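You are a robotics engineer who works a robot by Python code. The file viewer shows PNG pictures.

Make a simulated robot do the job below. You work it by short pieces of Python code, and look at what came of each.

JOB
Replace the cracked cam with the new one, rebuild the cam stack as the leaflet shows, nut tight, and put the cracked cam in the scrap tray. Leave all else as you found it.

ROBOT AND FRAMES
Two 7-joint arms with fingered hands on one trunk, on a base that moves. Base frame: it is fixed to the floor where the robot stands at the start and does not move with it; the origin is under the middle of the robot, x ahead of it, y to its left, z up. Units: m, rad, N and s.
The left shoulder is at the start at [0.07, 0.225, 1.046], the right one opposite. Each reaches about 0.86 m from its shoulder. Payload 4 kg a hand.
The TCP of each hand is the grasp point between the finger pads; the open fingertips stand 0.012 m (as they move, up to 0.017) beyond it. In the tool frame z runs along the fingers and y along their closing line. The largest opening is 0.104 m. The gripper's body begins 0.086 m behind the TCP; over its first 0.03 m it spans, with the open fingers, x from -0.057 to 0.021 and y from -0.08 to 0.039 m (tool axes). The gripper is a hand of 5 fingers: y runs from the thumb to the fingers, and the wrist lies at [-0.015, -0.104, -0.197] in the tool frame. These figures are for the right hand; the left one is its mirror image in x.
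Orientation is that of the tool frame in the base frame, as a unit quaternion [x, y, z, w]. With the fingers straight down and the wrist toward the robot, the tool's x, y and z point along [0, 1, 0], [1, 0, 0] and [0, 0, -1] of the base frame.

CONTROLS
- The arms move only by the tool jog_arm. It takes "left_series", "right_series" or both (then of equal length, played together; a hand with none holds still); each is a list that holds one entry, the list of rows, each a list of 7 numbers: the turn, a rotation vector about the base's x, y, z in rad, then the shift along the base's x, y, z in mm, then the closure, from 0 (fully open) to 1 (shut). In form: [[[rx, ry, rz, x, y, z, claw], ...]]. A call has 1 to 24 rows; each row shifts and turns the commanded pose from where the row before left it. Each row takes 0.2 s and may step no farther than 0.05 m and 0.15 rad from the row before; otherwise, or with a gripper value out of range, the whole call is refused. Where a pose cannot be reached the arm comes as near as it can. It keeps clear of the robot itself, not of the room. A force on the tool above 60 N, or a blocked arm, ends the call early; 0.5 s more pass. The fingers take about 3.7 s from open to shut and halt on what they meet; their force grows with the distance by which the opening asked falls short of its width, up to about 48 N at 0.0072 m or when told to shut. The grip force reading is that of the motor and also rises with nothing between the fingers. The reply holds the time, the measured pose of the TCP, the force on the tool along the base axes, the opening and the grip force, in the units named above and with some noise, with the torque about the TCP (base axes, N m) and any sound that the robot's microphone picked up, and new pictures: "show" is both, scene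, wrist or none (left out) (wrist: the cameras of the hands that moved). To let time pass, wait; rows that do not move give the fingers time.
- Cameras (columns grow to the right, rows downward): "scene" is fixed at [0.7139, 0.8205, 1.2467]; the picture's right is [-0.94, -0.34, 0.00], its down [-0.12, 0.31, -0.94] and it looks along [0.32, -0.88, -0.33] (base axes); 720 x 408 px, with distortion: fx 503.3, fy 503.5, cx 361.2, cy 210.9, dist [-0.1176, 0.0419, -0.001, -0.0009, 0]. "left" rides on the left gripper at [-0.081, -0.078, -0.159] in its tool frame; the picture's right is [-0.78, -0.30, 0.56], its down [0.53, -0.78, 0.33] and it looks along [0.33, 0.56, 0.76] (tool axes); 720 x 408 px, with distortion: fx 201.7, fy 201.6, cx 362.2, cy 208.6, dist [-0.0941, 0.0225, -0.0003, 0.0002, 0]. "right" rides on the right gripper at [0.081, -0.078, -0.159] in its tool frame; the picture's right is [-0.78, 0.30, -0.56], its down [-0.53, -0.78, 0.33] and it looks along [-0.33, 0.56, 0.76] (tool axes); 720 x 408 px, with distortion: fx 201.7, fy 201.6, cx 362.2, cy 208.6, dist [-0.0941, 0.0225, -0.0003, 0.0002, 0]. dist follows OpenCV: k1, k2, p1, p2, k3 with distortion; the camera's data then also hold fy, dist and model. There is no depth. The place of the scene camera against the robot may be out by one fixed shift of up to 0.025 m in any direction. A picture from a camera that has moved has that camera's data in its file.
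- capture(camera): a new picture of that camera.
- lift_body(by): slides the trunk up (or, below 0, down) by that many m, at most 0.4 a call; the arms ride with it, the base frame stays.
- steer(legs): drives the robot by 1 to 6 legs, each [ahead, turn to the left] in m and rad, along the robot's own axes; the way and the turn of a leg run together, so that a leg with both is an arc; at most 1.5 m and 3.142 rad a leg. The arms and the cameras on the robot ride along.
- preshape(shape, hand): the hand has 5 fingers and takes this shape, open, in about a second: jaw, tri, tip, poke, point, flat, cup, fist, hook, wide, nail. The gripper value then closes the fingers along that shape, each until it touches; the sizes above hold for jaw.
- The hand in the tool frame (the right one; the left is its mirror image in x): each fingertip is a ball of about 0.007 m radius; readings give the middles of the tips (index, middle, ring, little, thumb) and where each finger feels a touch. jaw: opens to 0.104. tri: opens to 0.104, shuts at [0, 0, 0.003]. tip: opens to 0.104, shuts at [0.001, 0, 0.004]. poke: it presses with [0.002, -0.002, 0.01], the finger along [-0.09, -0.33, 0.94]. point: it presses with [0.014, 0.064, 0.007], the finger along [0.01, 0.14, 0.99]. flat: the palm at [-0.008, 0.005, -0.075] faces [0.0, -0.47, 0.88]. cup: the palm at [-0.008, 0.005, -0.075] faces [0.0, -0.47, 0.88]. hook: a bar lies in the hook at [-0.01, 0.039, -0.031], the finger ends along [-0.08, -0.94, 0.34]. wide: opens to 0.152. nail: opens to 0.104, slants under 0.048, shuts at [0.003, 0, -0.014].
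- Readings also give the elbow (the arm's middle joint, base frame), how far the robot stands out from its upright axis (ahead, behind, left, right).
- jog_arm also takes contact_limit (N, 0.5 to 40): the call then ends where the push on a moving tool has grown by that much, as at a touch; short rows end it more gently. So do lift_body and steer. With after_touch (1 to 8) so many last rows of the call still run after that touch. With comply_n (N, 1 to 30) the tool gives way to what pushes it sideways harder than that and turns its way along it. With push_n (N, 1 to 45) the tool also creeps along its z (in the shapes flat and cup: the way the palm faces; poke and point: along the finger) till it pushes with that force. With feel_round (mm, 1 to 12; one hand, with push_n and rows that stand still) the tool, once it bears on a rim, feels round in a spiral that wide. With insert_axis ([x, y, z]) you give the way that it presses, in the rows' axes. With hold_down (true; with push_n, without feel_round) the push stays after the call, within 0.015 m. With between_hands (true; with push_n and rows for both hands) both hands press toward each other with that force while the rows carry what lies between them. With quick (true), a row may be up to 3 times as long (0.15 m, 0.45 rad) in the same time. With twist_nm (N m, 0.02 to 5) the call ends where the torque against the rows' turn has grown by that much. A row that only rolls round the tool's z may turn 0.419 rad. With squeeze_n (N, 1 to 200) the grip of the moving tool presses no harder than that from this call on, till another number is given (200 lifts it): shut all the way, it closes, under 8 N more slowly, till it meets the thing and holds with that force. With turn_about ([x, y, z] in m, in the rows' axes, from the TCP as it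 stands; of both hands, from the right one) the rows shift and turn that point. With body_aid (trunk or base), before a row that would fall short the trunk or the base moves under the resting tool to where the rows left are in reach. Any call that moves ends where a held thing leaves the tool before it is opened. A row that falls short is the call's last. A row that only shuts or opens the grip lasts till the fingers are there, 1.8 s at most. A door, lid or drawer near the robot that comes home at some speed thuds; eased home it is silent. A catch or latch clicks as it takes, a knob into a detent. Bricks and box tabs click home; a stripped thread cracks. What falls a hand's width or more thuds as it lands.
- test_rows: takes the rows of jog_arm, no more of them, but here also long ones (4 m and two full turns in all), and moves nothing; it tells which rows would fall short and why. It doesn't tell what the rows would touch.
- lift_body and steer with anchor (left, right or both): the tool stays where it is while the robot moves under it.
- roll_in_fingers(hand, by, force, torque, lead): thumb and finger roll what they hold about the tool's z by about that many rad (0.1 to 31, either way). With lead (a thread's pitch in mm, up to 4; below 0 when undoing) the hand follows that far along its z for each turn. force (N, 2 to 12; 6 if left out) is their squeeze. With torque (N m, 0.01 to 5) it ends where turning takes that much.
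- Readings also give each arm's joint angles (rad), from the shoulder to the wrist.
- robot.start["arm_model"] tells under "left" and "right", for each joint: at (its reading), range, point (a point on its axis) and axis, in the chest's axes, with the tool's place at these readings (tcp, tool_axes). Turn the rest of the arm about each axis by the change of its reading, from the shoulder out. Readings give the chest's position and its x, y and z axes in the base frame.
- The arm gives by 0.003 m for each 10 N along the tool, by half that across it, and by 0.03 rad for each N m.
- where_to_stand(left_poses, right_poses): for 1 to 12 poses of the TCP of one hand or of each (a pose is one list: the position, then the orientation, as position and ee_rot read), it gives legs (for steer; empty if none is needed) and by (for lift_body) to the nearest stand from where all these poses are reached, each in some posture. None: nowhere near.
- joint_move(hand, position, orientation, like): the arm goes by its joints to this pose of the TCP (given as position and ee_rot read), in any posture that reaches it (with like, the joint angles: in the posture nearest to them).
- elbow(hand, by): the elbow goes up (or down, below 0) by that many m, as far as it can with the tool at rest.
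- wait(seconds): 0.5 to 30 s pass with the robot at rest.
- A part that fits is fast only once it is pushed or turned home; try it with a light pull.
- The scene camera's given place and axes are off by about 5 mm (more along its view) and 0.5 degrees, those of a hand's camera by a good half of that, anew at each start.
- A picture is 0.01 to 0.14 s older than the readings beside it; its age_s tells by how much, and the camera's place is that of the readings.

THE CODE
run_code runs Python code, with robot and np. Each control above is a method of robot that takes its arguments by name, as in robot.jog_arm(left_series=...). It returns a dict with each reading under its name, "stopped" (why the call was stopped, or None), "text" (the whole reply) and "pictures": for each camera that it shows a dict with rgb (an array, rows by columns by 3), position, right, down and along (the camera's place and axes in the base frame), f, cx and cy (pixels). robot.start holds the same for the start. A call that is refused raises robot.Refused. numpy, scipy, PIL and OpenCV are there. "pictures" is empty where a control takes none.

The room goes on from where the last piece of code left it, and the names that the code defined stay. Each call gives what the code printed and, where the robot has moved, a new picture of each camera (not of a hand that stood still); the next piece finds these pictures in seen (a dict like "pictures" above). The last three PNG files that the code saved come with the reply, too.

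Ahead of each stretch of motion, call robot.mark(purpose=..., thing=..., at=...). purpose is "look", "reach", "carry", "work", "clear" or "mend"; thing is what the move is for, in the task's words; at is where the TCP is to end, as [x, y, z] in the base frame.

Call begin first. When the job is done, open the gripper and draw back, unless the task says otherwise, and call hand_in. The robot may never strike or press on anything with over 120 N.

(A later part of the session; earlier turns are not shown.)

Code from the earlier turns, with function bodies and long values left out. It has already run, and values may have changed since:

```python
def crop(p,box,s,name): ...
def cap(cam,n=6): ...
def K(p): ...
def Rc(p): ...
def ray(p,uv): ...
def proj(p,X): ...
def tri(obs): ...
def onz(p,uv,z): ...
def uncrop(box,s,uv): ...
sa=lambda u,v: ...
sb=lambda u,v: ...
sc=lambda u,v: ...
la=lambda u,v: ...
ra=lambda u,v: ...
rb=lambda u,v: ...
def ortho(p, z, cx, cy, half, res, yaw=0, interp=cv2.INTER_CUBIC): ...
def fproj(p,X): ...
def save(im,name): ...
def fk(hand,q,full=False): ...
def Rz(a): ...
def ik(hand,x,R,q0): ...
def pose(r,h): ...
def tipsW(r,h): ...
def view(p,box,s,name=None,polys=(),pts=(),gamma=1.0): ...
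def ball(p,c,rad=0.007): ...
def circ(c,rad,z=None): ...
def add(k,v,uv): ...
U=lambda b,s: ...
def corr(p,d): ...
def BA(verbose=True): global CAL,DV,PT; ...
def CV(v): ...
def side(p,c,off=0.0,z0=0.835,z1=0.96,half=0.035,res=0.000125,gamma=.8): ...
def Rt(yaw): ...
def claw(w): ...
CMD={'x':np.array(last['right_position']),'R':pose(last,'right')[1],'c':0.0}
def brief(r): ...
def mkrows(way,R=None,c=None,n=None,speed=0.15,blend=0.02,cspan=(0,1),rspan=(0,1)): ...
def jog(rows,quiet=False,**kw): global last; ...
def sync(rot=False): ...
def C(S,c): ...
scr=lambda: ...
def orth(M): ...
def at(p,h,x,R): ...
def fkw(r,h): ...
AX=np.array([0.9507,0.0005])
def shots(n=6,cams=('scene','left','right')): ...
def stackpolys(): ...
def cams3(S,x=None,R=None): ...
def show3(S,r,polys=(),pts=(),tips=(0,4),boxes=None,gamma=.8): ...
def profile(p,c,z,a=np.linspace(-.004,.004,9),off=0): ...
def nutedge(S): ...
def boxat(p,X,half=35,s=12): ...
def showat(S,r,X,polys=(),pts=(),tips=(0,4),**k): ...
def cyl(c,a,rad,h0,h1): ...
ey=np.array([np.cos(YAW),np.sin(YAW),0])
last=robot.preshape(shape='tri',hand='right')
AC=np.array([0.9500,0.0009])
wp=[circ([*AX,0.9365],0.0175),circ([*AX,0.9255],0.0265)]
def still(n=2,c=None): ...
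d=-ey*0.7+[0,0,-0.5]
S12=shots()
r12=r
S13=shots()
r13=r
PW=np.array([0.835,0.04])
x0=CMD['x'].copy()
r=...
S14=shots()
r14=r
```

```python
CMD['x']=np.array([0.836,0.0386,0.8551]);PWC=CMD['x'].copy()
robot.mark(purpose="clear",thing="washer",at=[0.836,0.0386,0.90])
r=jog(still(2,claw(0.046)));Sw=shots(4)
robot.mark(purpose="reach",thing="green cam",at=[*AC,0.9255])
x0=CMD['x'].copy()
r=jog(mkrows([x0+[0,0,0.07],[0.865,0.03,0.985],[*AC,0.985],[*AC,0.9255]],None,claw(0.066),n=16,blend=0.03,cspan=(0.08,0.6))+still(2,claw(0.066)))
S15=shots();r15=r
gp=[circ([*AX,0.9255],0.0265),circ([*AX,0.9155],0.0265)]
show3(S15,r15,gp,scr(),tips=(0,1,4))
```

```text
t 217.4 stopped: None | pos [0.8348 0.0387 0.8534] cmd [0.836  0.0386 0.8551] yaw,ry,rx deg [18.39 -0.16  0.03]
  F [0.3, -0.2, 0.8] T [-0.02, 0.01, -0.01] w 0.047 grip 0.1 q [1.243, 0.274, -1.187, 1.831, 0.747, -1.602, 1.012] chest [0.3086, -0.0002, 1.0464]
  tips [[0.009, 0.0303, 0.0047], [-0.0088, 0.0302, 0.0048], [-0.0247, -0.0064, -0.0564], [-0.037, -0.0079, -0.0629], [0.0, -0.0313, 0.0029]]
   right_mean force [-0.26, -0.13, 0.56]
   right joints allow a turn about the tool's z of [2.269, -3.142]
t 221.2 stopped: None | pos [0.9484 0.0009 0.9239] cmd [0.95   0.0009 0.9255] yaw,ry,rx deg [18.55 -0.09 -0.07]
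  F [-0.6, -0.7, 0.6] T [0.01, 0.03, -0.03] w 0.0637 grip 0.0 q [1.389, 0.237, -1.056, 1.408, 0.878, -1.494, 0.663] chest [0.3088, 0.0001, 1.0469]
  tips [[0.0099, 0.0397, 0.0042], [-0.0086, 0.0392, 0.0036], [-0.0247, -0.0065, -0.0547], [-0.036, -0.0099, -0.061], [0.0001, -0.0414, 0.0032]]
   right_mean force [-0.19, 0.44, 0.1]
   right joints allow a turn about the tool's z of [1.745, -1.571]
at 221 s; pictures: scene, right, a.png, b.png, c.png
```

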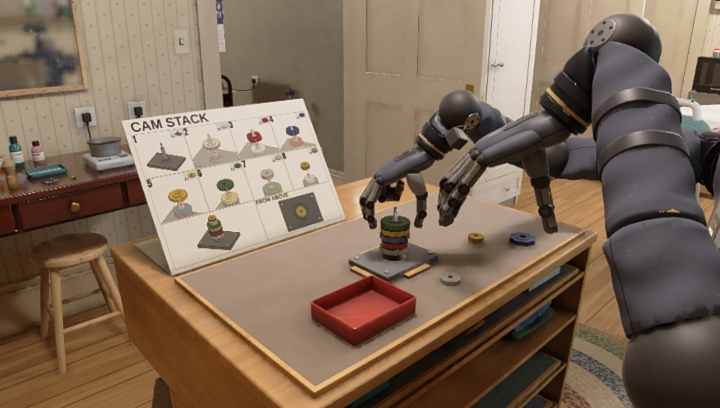

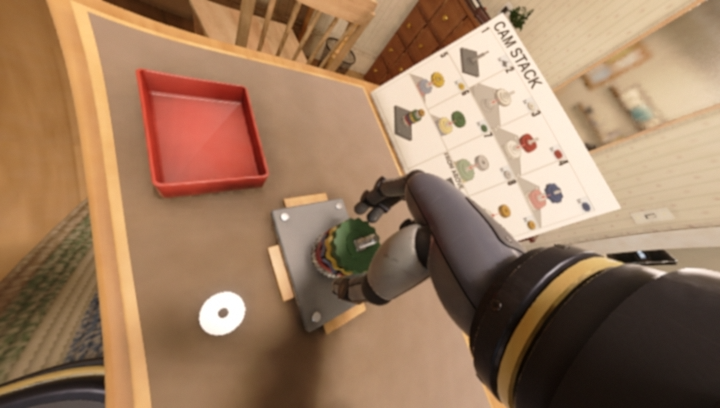

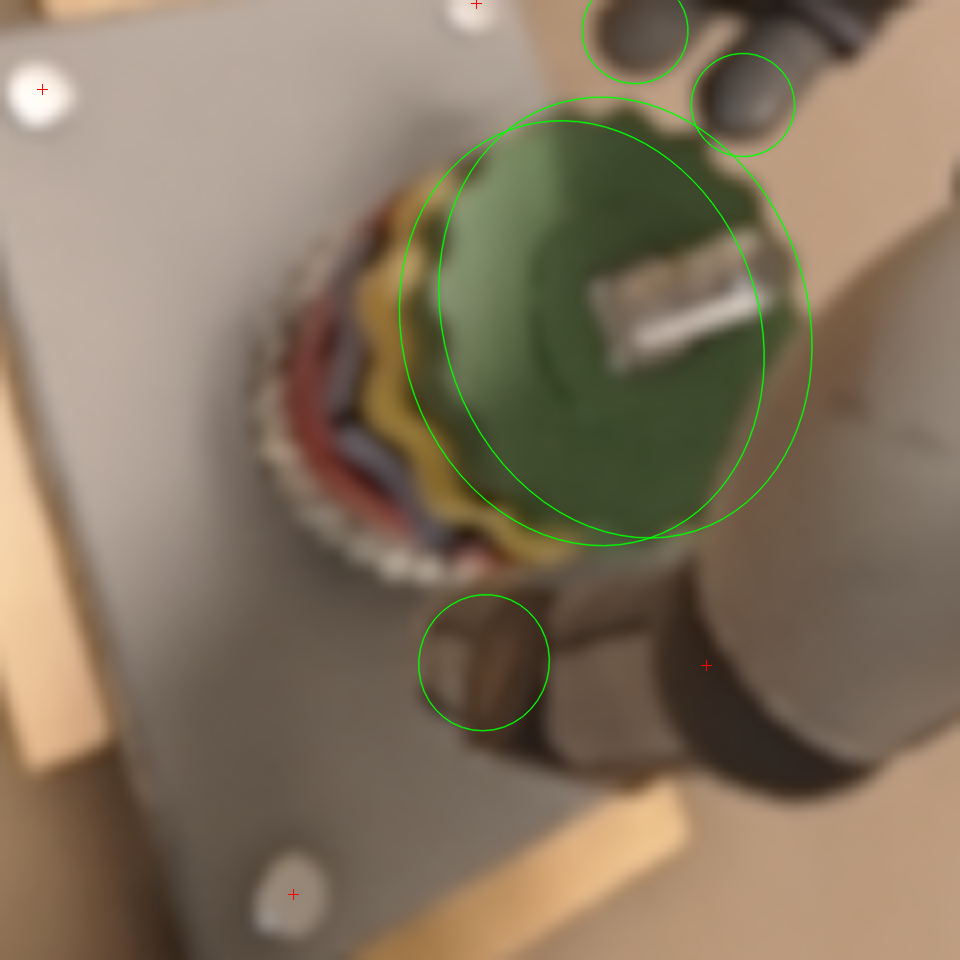

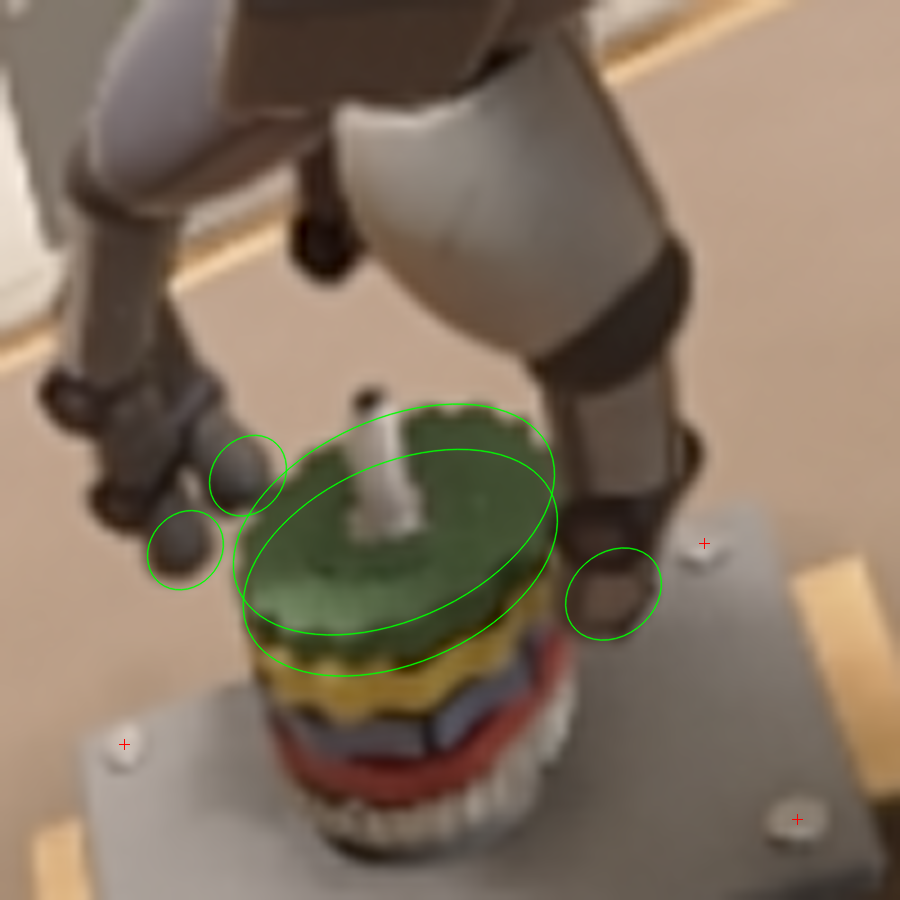

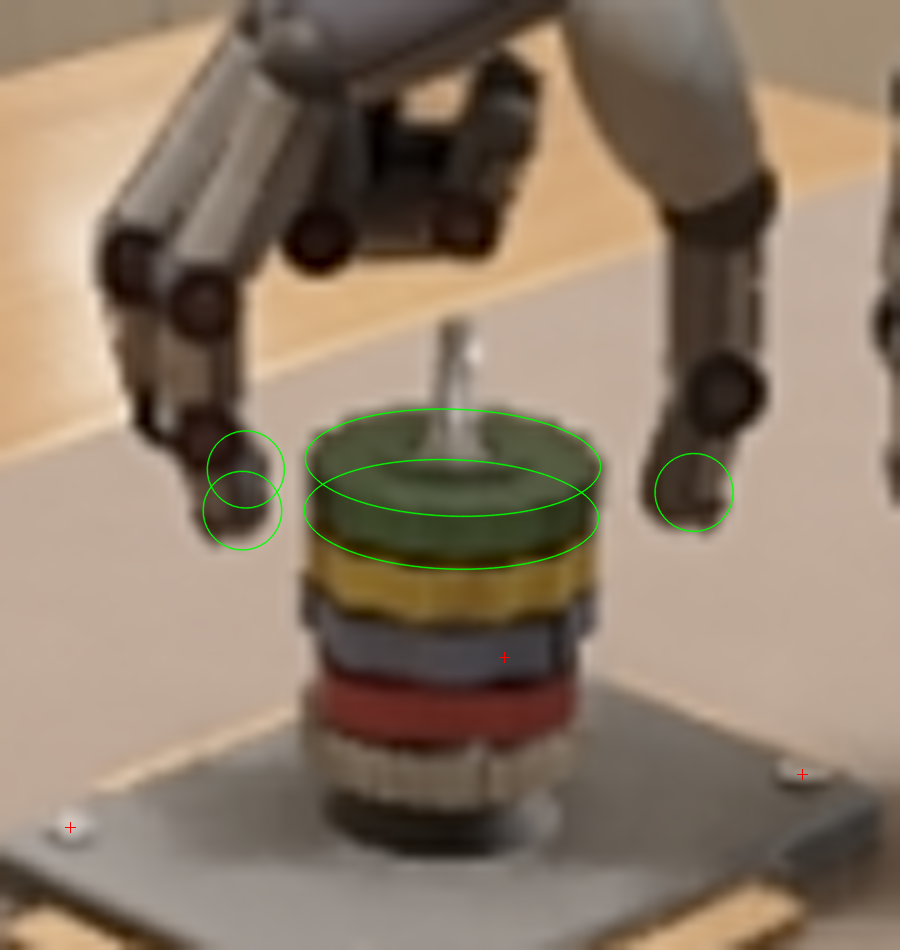

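```python
def show3(S,r,polys=(),pts=(),tips=(0,4),boxes=None,gamma=.8,x=None,R=None):
    x=CMD['x'] if x is None else x;R=CMD['R'] if R is None else R
    P=cams3(S,x,R);T=(x+np.array(r['right_fingertips'])@R.T)[list(tips)]
    B={'right':((285,195,405,315),8),'left':((435,25,535,125),9),'scene':((350,175,440,270),10)}
    if boxes: B.update(boxes)
    for c,n in [('right','a.png'),('left','b.png'),('scene','c.png')]:
        if c in P: view(P[c],*B[c],n,list(polys)+[ball(P[c],t) for t in T],pts,gamma=gamma)
def shots(n=6,cams=('scene','left','right')):
    S={c:cap(c,n) for c in cams};S['x']=CMD['x'].copy();S['R']=CMD['R'].copy();S['r']=last;return S
def ntouch(r): return sum(t is not None for t in r.get('right_touch',[]))
d=-ey*0.6
r=jog([[0,0,0,*d,claw(0.058)],[0,0,0,0,0,0,1.0]]+still(5,1.0),squeeze_n=8)
S16=shots();GG=CMD['x'].copy()
PG=np.array([0.91,-0.165])
if ntouch(r)==3:
    robot.mark(purpose="carry",thing="green cam",at=[*PG,0.855])
    r=jog(mkrows([CMD['x']+[0,0,0.024]],n=6)+still(2),contact_limit=8)
S17=shots()
show3(S17,r,[circ([*AX,0.9255+0.024],0.0265)],scr(),tips=())
```

```text
t 223.6 stopped: None | pos [0.9503 0.0002 0.9246] cmd [0.9494 0.0007 0.9255] yaw,ry,rx deg [18.48 -0.07  0.09]
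  F [0.4, 0.3, 0.6] T [0.01, -0.02, 0.06] w 0.0457 grip 8.2 q [1.389, 0.237, -1.054, 1.412, 0.878, -1.496, 0.665] chest [0.3088, 0.0001, 1.0469]
  tips [[0.0075, 0.0303, 0.0045], [-0.0091, 0.0303, 0.0033], [-0.0246, -0.0063, -0.0655], [-0.0372, -0.0061, -0.0702], [-0.0002, -0.0303, 0.0027]]
   right_mean force [0.58, 0.64, 0.26]
   right_touch [[0.006, 0.0251, 0.0046], [-0.0075, 0.026, 0.0041], None, None, [-0.0012, -0.0258, 0.0024]]
   right joints allow a turn about the tool's z of [1.745, -1.571]
t 225.4 stopped: None | pos [0.949  0.0009 0.9491] cmd [0.9494 0.0007 0.9495] yaw,ry,rx deg [18.48 -0.07  0.09]
  F [-0.1, -0.1, -0.4] T [-0.03, -0.03, 0.0] w 0.0457 grip 8.1 q [1.431, 0.223, -1.033, 1.388, 0.901, -1.531, 0.649] chest [0.3088, 0.0, 1.0469]
  tips [[0.0075, 0.0303, 0.0045], [-0.0091, 0.0303, 0.0033], [-0.025, -0.0039, -0.0654], [-0.0373, -0.0051, -0.0705], [-0.0002, -0.0303, 0.0027]]
   right_mean force [0.25, -0.07, -0.5]
   right_touch [[0.0075, 0.0256, 0.0039], [-0.0073, 0.0259, 0.0044], None, None, [-0.0015, -0.0251, 0.0031]]
   right joints allow a turn about the tool's z of [1.571, -1.571]
at 225 s; pictures: scene, right, a.png, b.png, c.png
```

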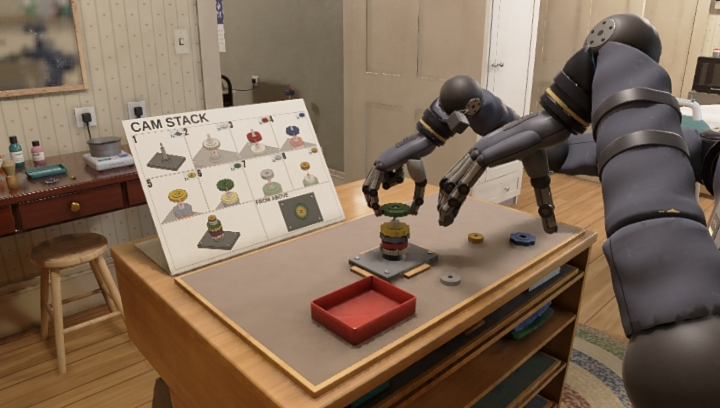

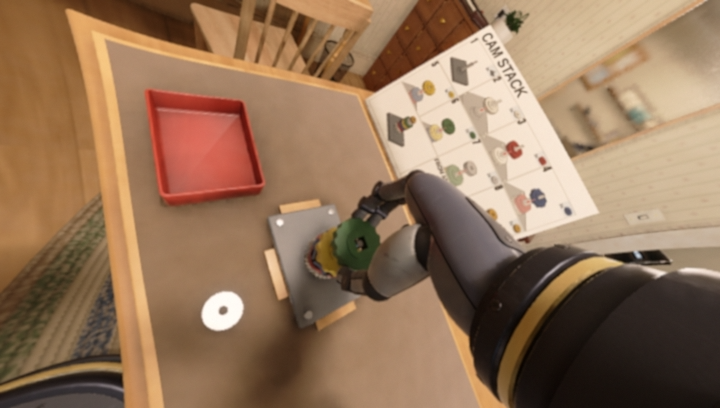

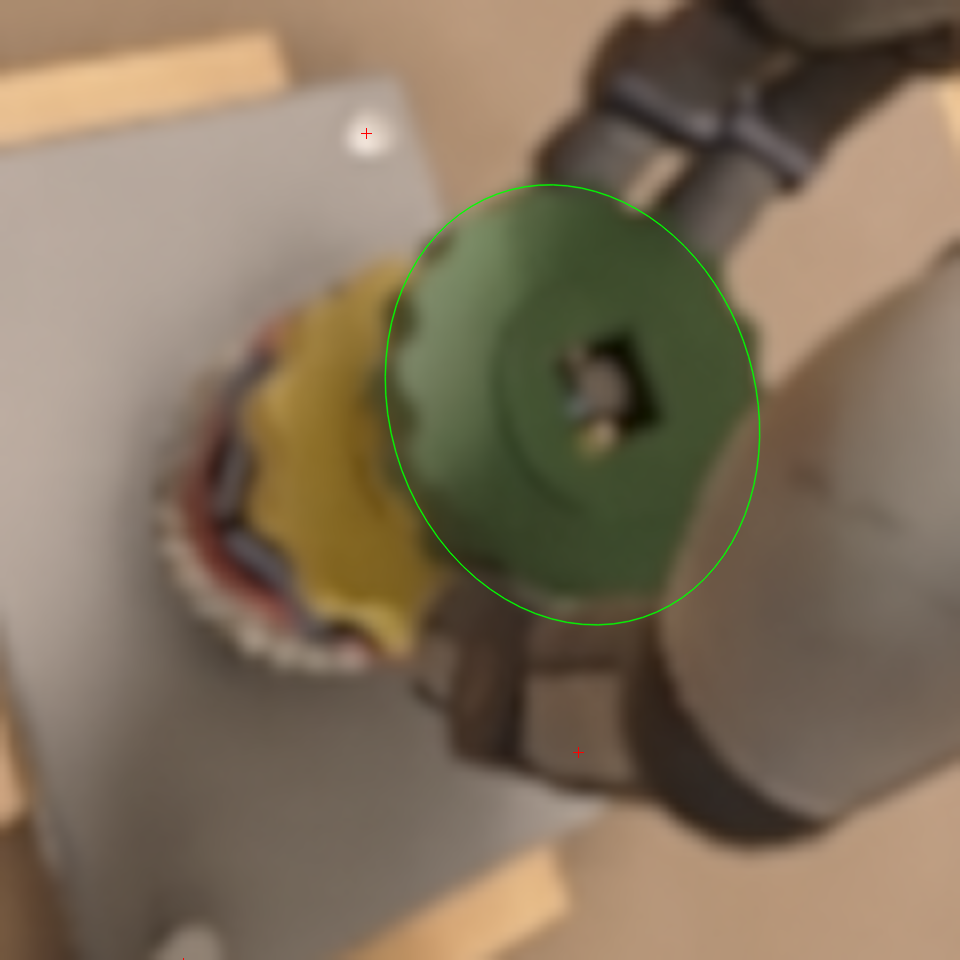

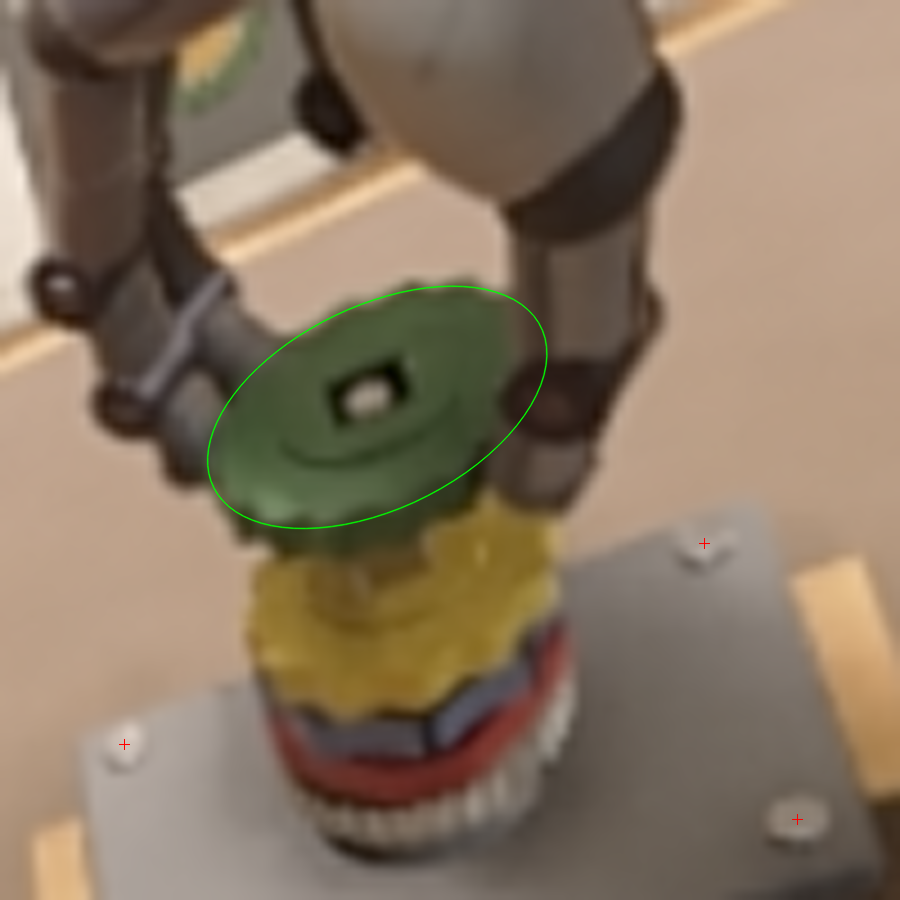

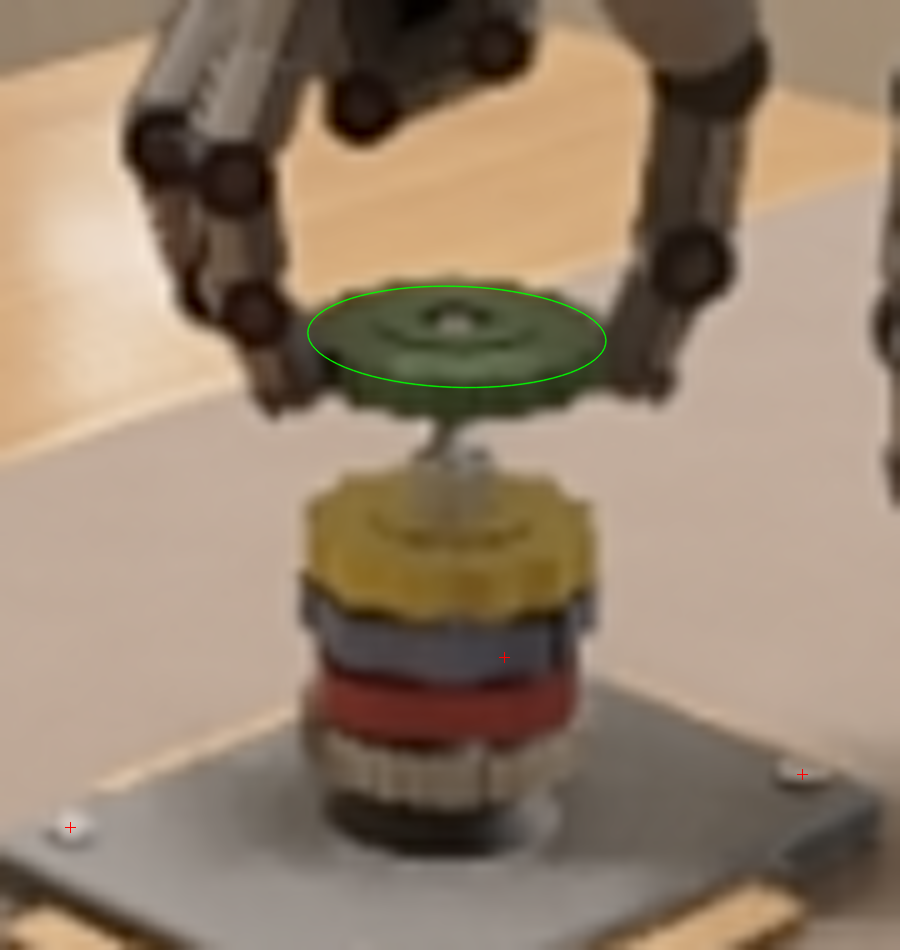

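```python
def setdown(P,ztop=0.982,n=18,via=None):
    x0=CMD['x'].copy();d=x0[:2]-P;d/=np.linalg.norm(d)
    r=jog(mkrows([[x0[0],x0[1],ztop],[*(P+0.02*d),ztop-0.01],[*P,0.92],[*P,0.860]],n=n,blend=0.016))
    if r['stopped']: return r
    r=jog([[0,0,0,0,0,-1.3,1.0]]*7,contact_limit=2.0)
    CMD['x'][:2]=P
    return r
r=setdown(PG)
S18=shots()
showat(S18,r,[*PG,0.86],tips=())
```

```text
t 229.3 stopped: None | pos [ 0.9089 -0.1648  0.859 ] cmd [ 0.91  -0.165  0.86 ] yaw,ry,rx deg [18.55 -0.07  0.09]
  F [-0.1, 0.8, -0.5] T [0.01, 0.01, -0.02] w 0.0457 grip 7.6 q [1.14, 0.712, -0.948, 1.773, 0.958, -1.393, 0.546] chest [0.3088, -0.0001, 1.0468]
  tips [[0.0075, 0.0303, 0.0045], [-0.0091, 0.0303, 0.0033], [-0.025, -0.0039, -0.0654], [-0.0373, -0.0051, -0.0705], [-0.0002, -0.0303, 0.0027]]
   right_touch [[0.0069, 0.0261, 0.0043], [-0.0078, 0.0265, 0.0037], None, None, [-0.0009, -0.0248, 0.0037]]
   right joints allow a turn about the tool's z of [2.967, -2.269]
t 231.2 stopped: stopped in row 7 (right hand): the force on the tool changed by as much as was asked; the commanded pose now lies on the row's line, as far along as the tool got | pos [ 0.9079 -0.1652  0.8528] cmd [ 0.91   -0.165   0.8509] yaw,ry,rx deg [18.49 -0.23  0.12]
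  F [0.0, 0.4, 1.3] T [0.03, -0.01, 0.0] w 0.0453 grip 7.9 q [1.129, 0.712, -0.949, 1.77, 0.949, -1.381, 0.546] chest [0.3086, -0.0001, 1.0467]
  tips [[0.0075, 0.0303, 0.0045], [-0.0091, 0.0303, 0.0033], [-0.025, -0.0039, -0.0654], [-0.0373, -0.0051, -0.0705], [-0.0002, -0.0303, 0.0027]]
   right_touch [[0.0082, 0.0257, 0.006], [-0.0082, 0.0262, 0.0046], None, None, [-0.0014, -0.0259, 0.0027]]
   right joints allow a turn about the tool's z of [2.967, -2.269]
   stopped in row 7 (right hand) the force on the tool changed by as much as was asked; the commanded pose now lies on the row's line, as far along as the tool got
at 231 s; pictures: scene, right, a.png, b.png, c.png
```

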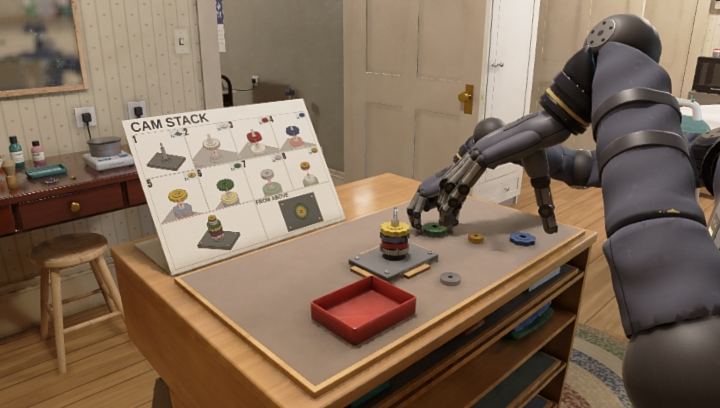

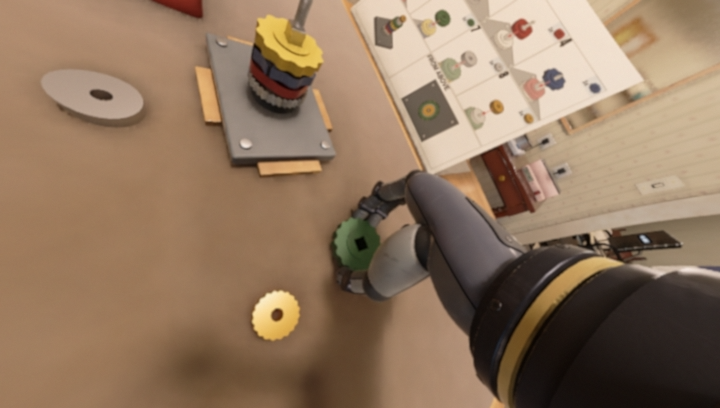

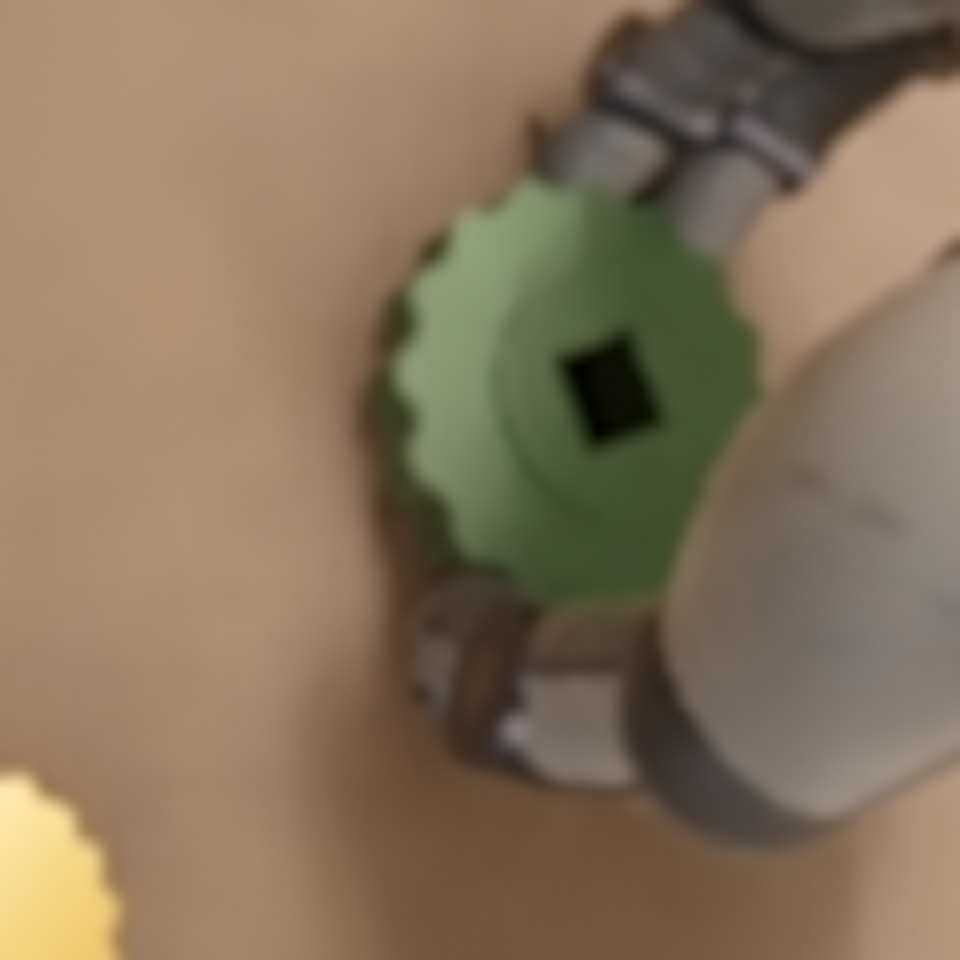

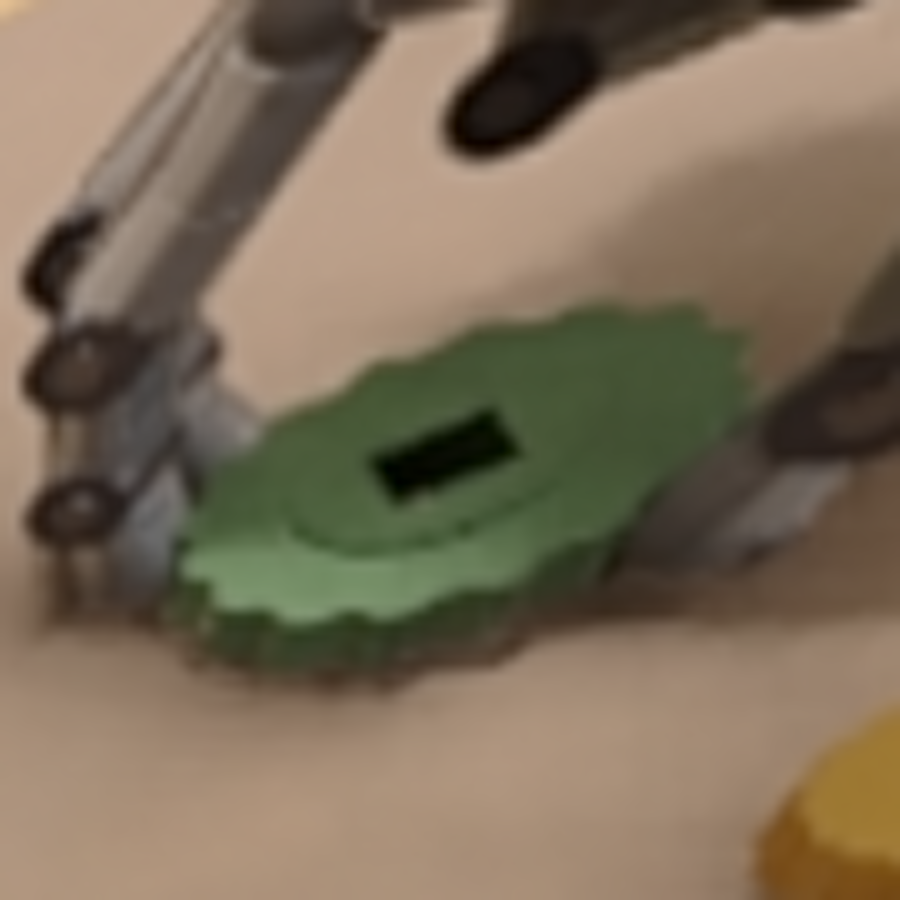

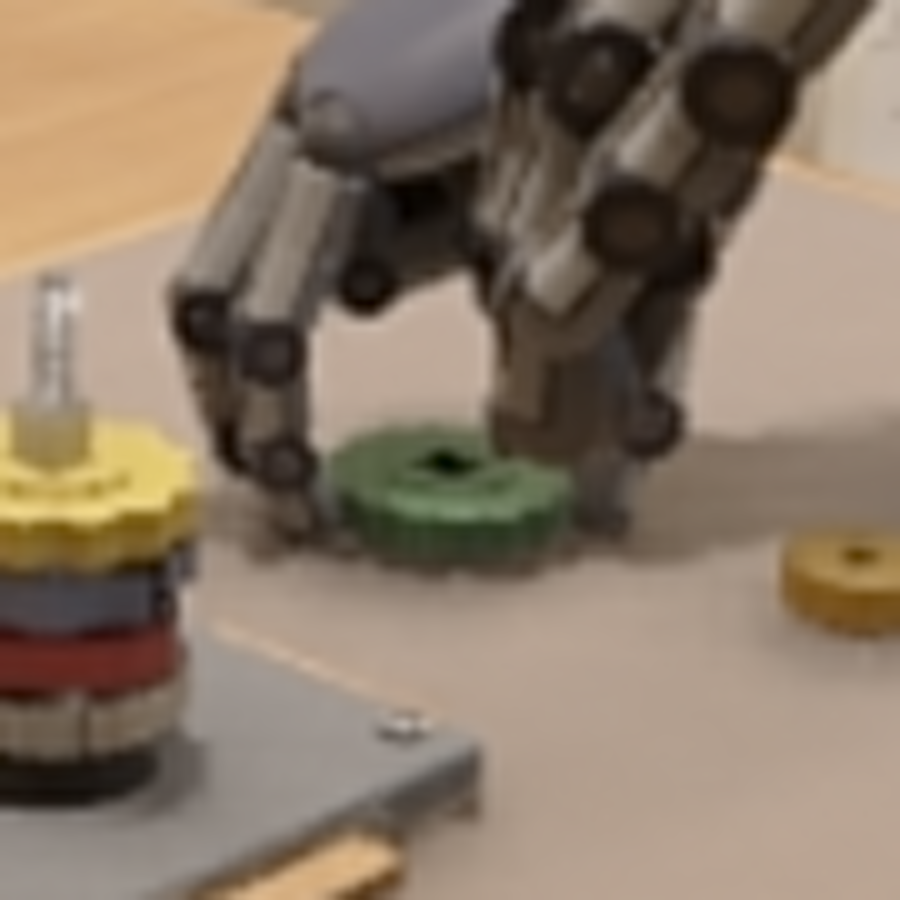

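```python
CMD['x'][2]=0.8535;PGC=CMD['x'].copy()
robot.mark(purpose="clear",thing="green cam",at=[*PG,0.90])
r=jog(still(1,claw(0.065)));Sg=shots(4)
robot.mark(purpose="reach",thing="yellow cam",at=[*AC,0.9135])
x0=CMD['x'].copy();A2=GG[:2].copy()
r=jog(mkrows([x0+[0,0,0.07],[0.92,-0.11,0.985],[*A2,0.985],[*A2,0.9138]],None,claw(0.066),n=16,blend=0.03,cspan=(0.0,0.1))+still(1,claw(0.066)))
S19=shots()
gp=[circ([*AX,0.914],0.0265),circ([*AX,0.904],0.0265)]
show3(S19,r,gp,scr(),tips=(0,1,4))
P=cams3(S18,S18['x'],S18['R'])
save(np.hstack([side(P[c],AX,0,0.895,0.965,0.02,0.0001) for c in ['scene','left','right']]),'b.png')
```

```text
t 232.8 stopped: None | pos [ 0.908  -0.1652  0.8527] cmd [ 0.91   -0.165   0.8535] yaw,ry,rx deg [18.48 -0.09 -0.07]
  F [-1.1, -0.3, 0.2] T [0.01, -0.01, -0.03] w 0.0664 grip 0.1 q [1.129, 0.712, -0.949, 1.77, 0.949, -1.382, 0.546] chest [0.3087, 0.0, 1.0468]
  tips [[0.0089, 0.0396, 0.0043], [-0.0093, 0.0408, 0.0043], [-0.0249, -0.0072, -0.0562], [-0.0374, -0.0083, -0.062], [-0.0007, -0.0417, 0.0032]]
   right_mean force [0.01, 0.02, 0.44]
   right joints allow a turn about the tool's z of [2.967, -2.269]
t 236.4 stopped: None | pos [0.9494 0.0014 0.9131] cmd [0.9494 0.0007 0.9138] yaw,ry,rx deg [18.48 -0.09 -0.07]
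  F [1.6, 0.2, 0.2] T [0.02, 0.01, -0.01] w 0.0655 grip 0.1 q [1.365, 0.239, -1.054, 1.415, 0.859, -1.485, 0.665] chest [0.3089, 0.0003, 1.0484]
  tips [[0.0089, 0.0396, 0.0043], [-0.0089, 0.0403, 0.004], [-0.0249, -0.0072, -0.0562], [-0.0374, -0.0083, -0.062], [-0.0007, -0.0417, 0.0032]]
   right joints allow a turn about the tool's z of [1.745, -1.571]
at 236 s; pictures: scene, right, a.png, c.png, b.png
```

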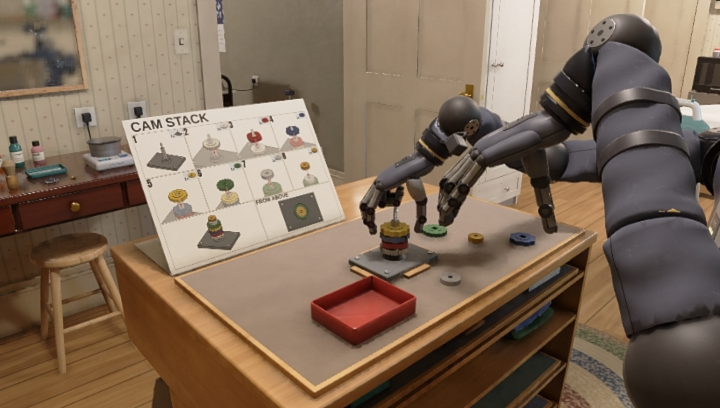

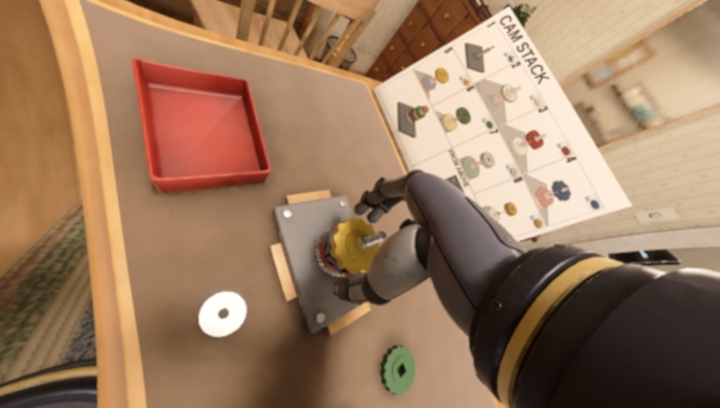

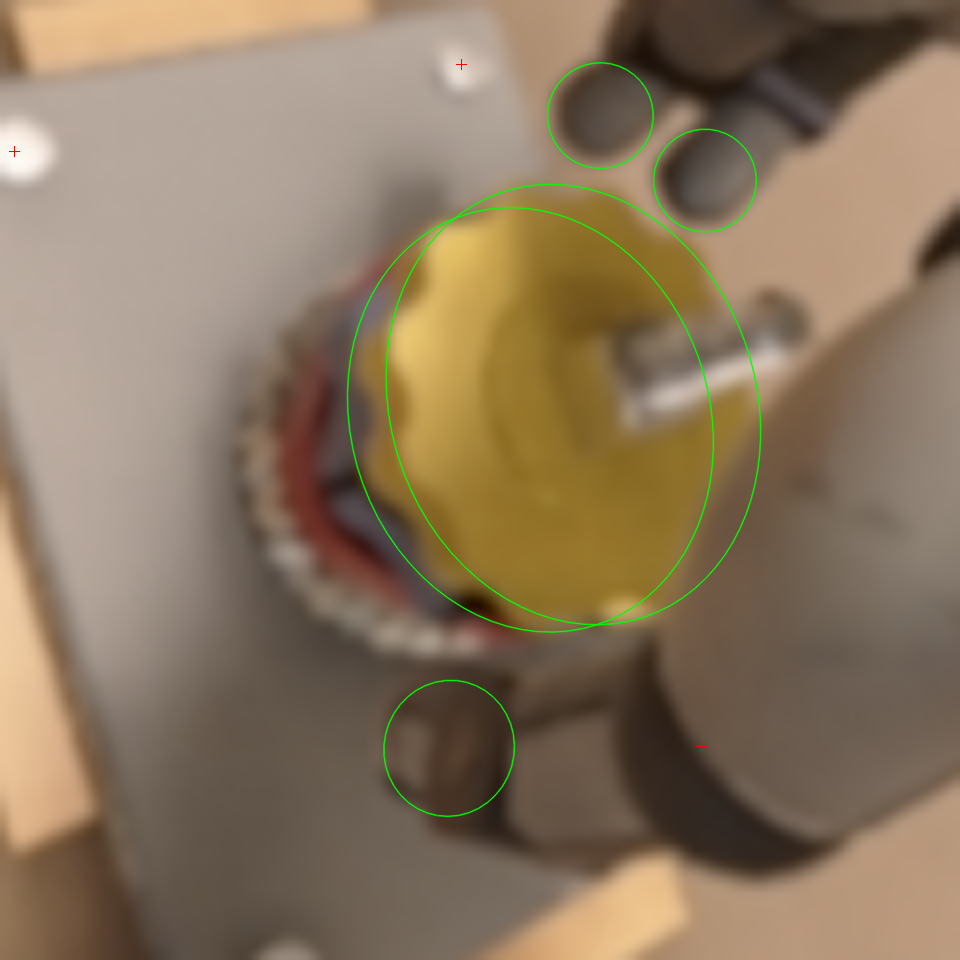

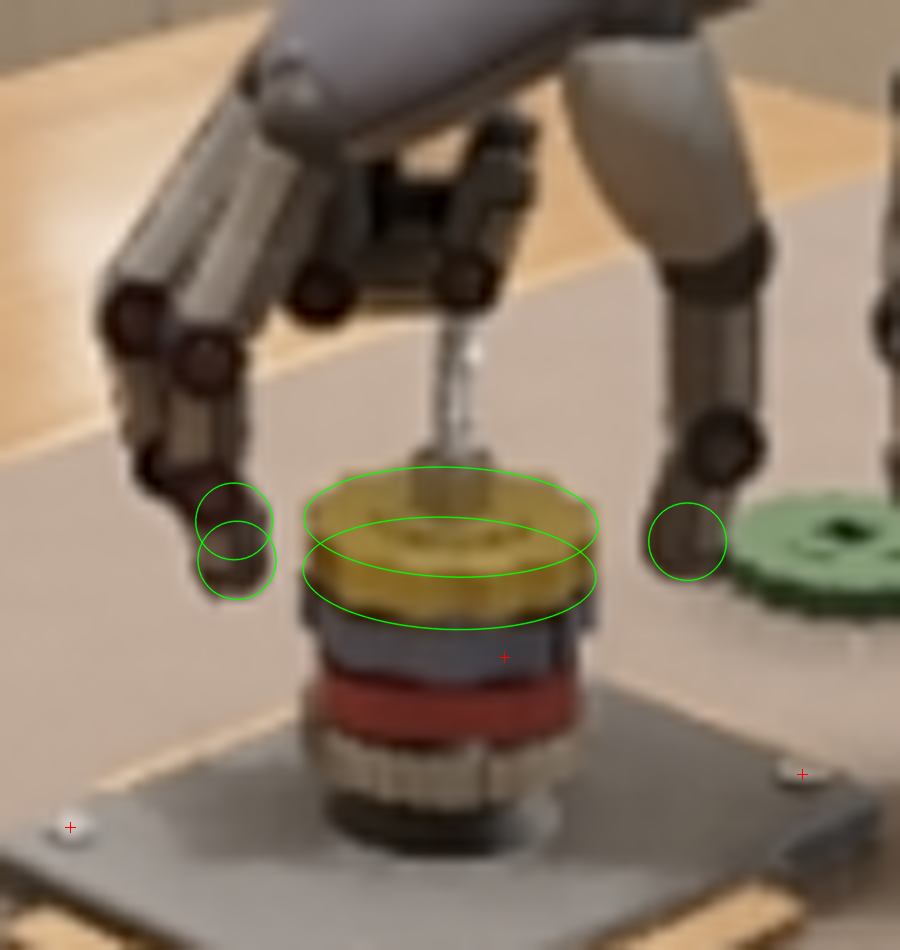

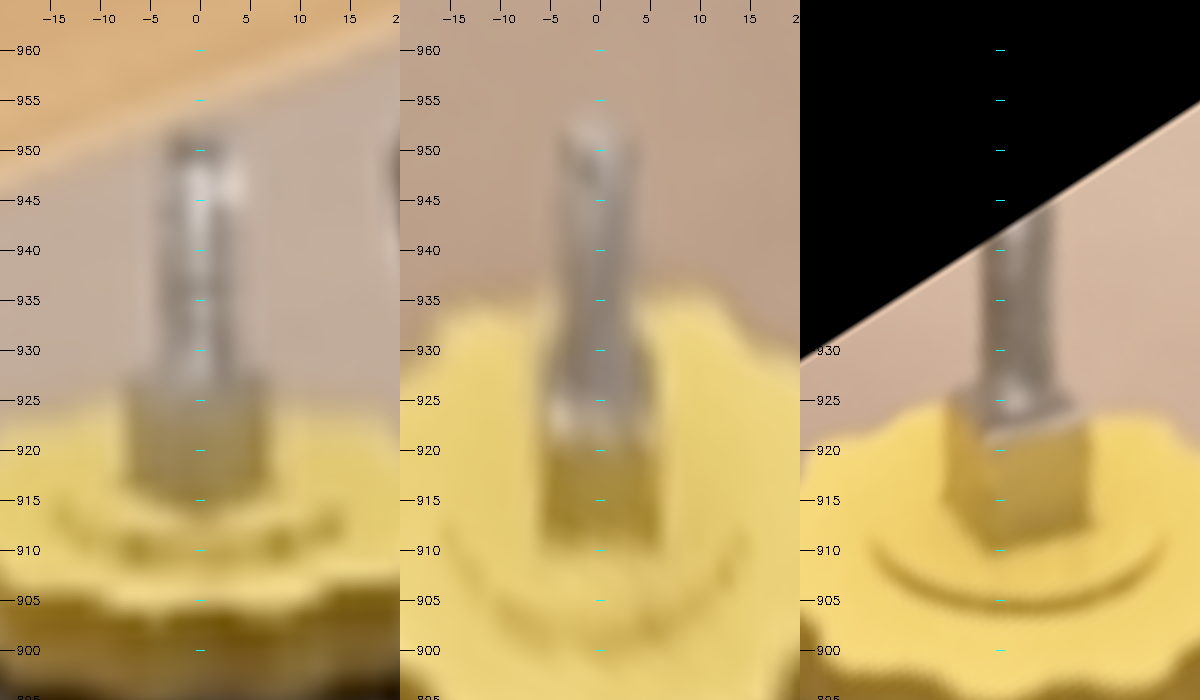

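```python
r=jog([[0,0,0,0,0,0,1.0]]+still(5,1.0),squeeze_n=8)
S20=shots();GY=CMD['x'].copy()
PY=np.array([0.795,-0.055])
if ntouch(r)==3:
    robot.mark(purpose="carry",thing="yellow cam",at=[*PY,0.854])
    r=jog(mkrows([CMD['x']+[0,0,0.036]],n=9)+still(1),contact_limit=8)
S21=shots()
show3(S21,r,[circ([*AX,0.914+0.036],0.0265)],scr(),tips=())
```

```text
t 238.8 stopped: None | pos [0.9495 0.0016 0.9133] cmd [0.9494 0.0007 0.9138] yaw,ry,rx deg [18.48 -0.09 -0.07]
  F [1.4, 0.6, 0.0] T [-0.02, 0.03, -0.02] w 0.0459 grip 8.1 q [1.365, 0.239, -1.054, 1.415, 0.859, -1.485, 0.665] chest [0.309, 0.0004, 1.0484]
  tips [[0.0087, 0.0288, 0.0046], [-0.0094, 0.0298, 0.004], [-0.0247, -0.0055, -0.0639], [-0.0367, -0.0058, -0.0699], [0.0012, -0.0311, 0.0035]]
   right_mean force [0.57, 0.13, 0.05]
   right_touch [[0.0091, 0.0251, 0.0041], [-0.0084, 0.0241, 0.0041], None, None, [-0.0008, -0.0261, 0.002]]
   right joints allow a turn about the tool's z of [1.745, -1.571]
t 240.9 stopped: None | pos [0.9485 0.0021 0.951 ] cmd [0.9494 0.0007 0.9498] yaw,ry,rx deg [18.48 -0.07  0.09]
  F [0.4, -0.4, 0.0] T [0.01, 0.01, 0.0] w 0.0462 grip 8.2 q [1.428, 0.218, -1.021, 1.384, 0.894, -1.538, 0.644] chest [0.3089, 0.0003, 1.0484]
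  tips [[0.0087, 0.0288, 0.0046], [-0.0094, 0.0298, 0.004], [-0.0255, -0.0048, -0.0649], [-0.0373, -0.0058, -0.0709], [0.0012, -0.0311, 0.0035]]
   right_touch [[0.0077, 0.0247, 0.0038], [-0.0082, 0.0243, 0.0036], None, None, [0.0003, -0.0259, 0.0027]]
   right joints allow a turn about the tool's z of [1.571, -1.571]
at 241 s; pictures: scene, right, a.png, b.png, c.png
```

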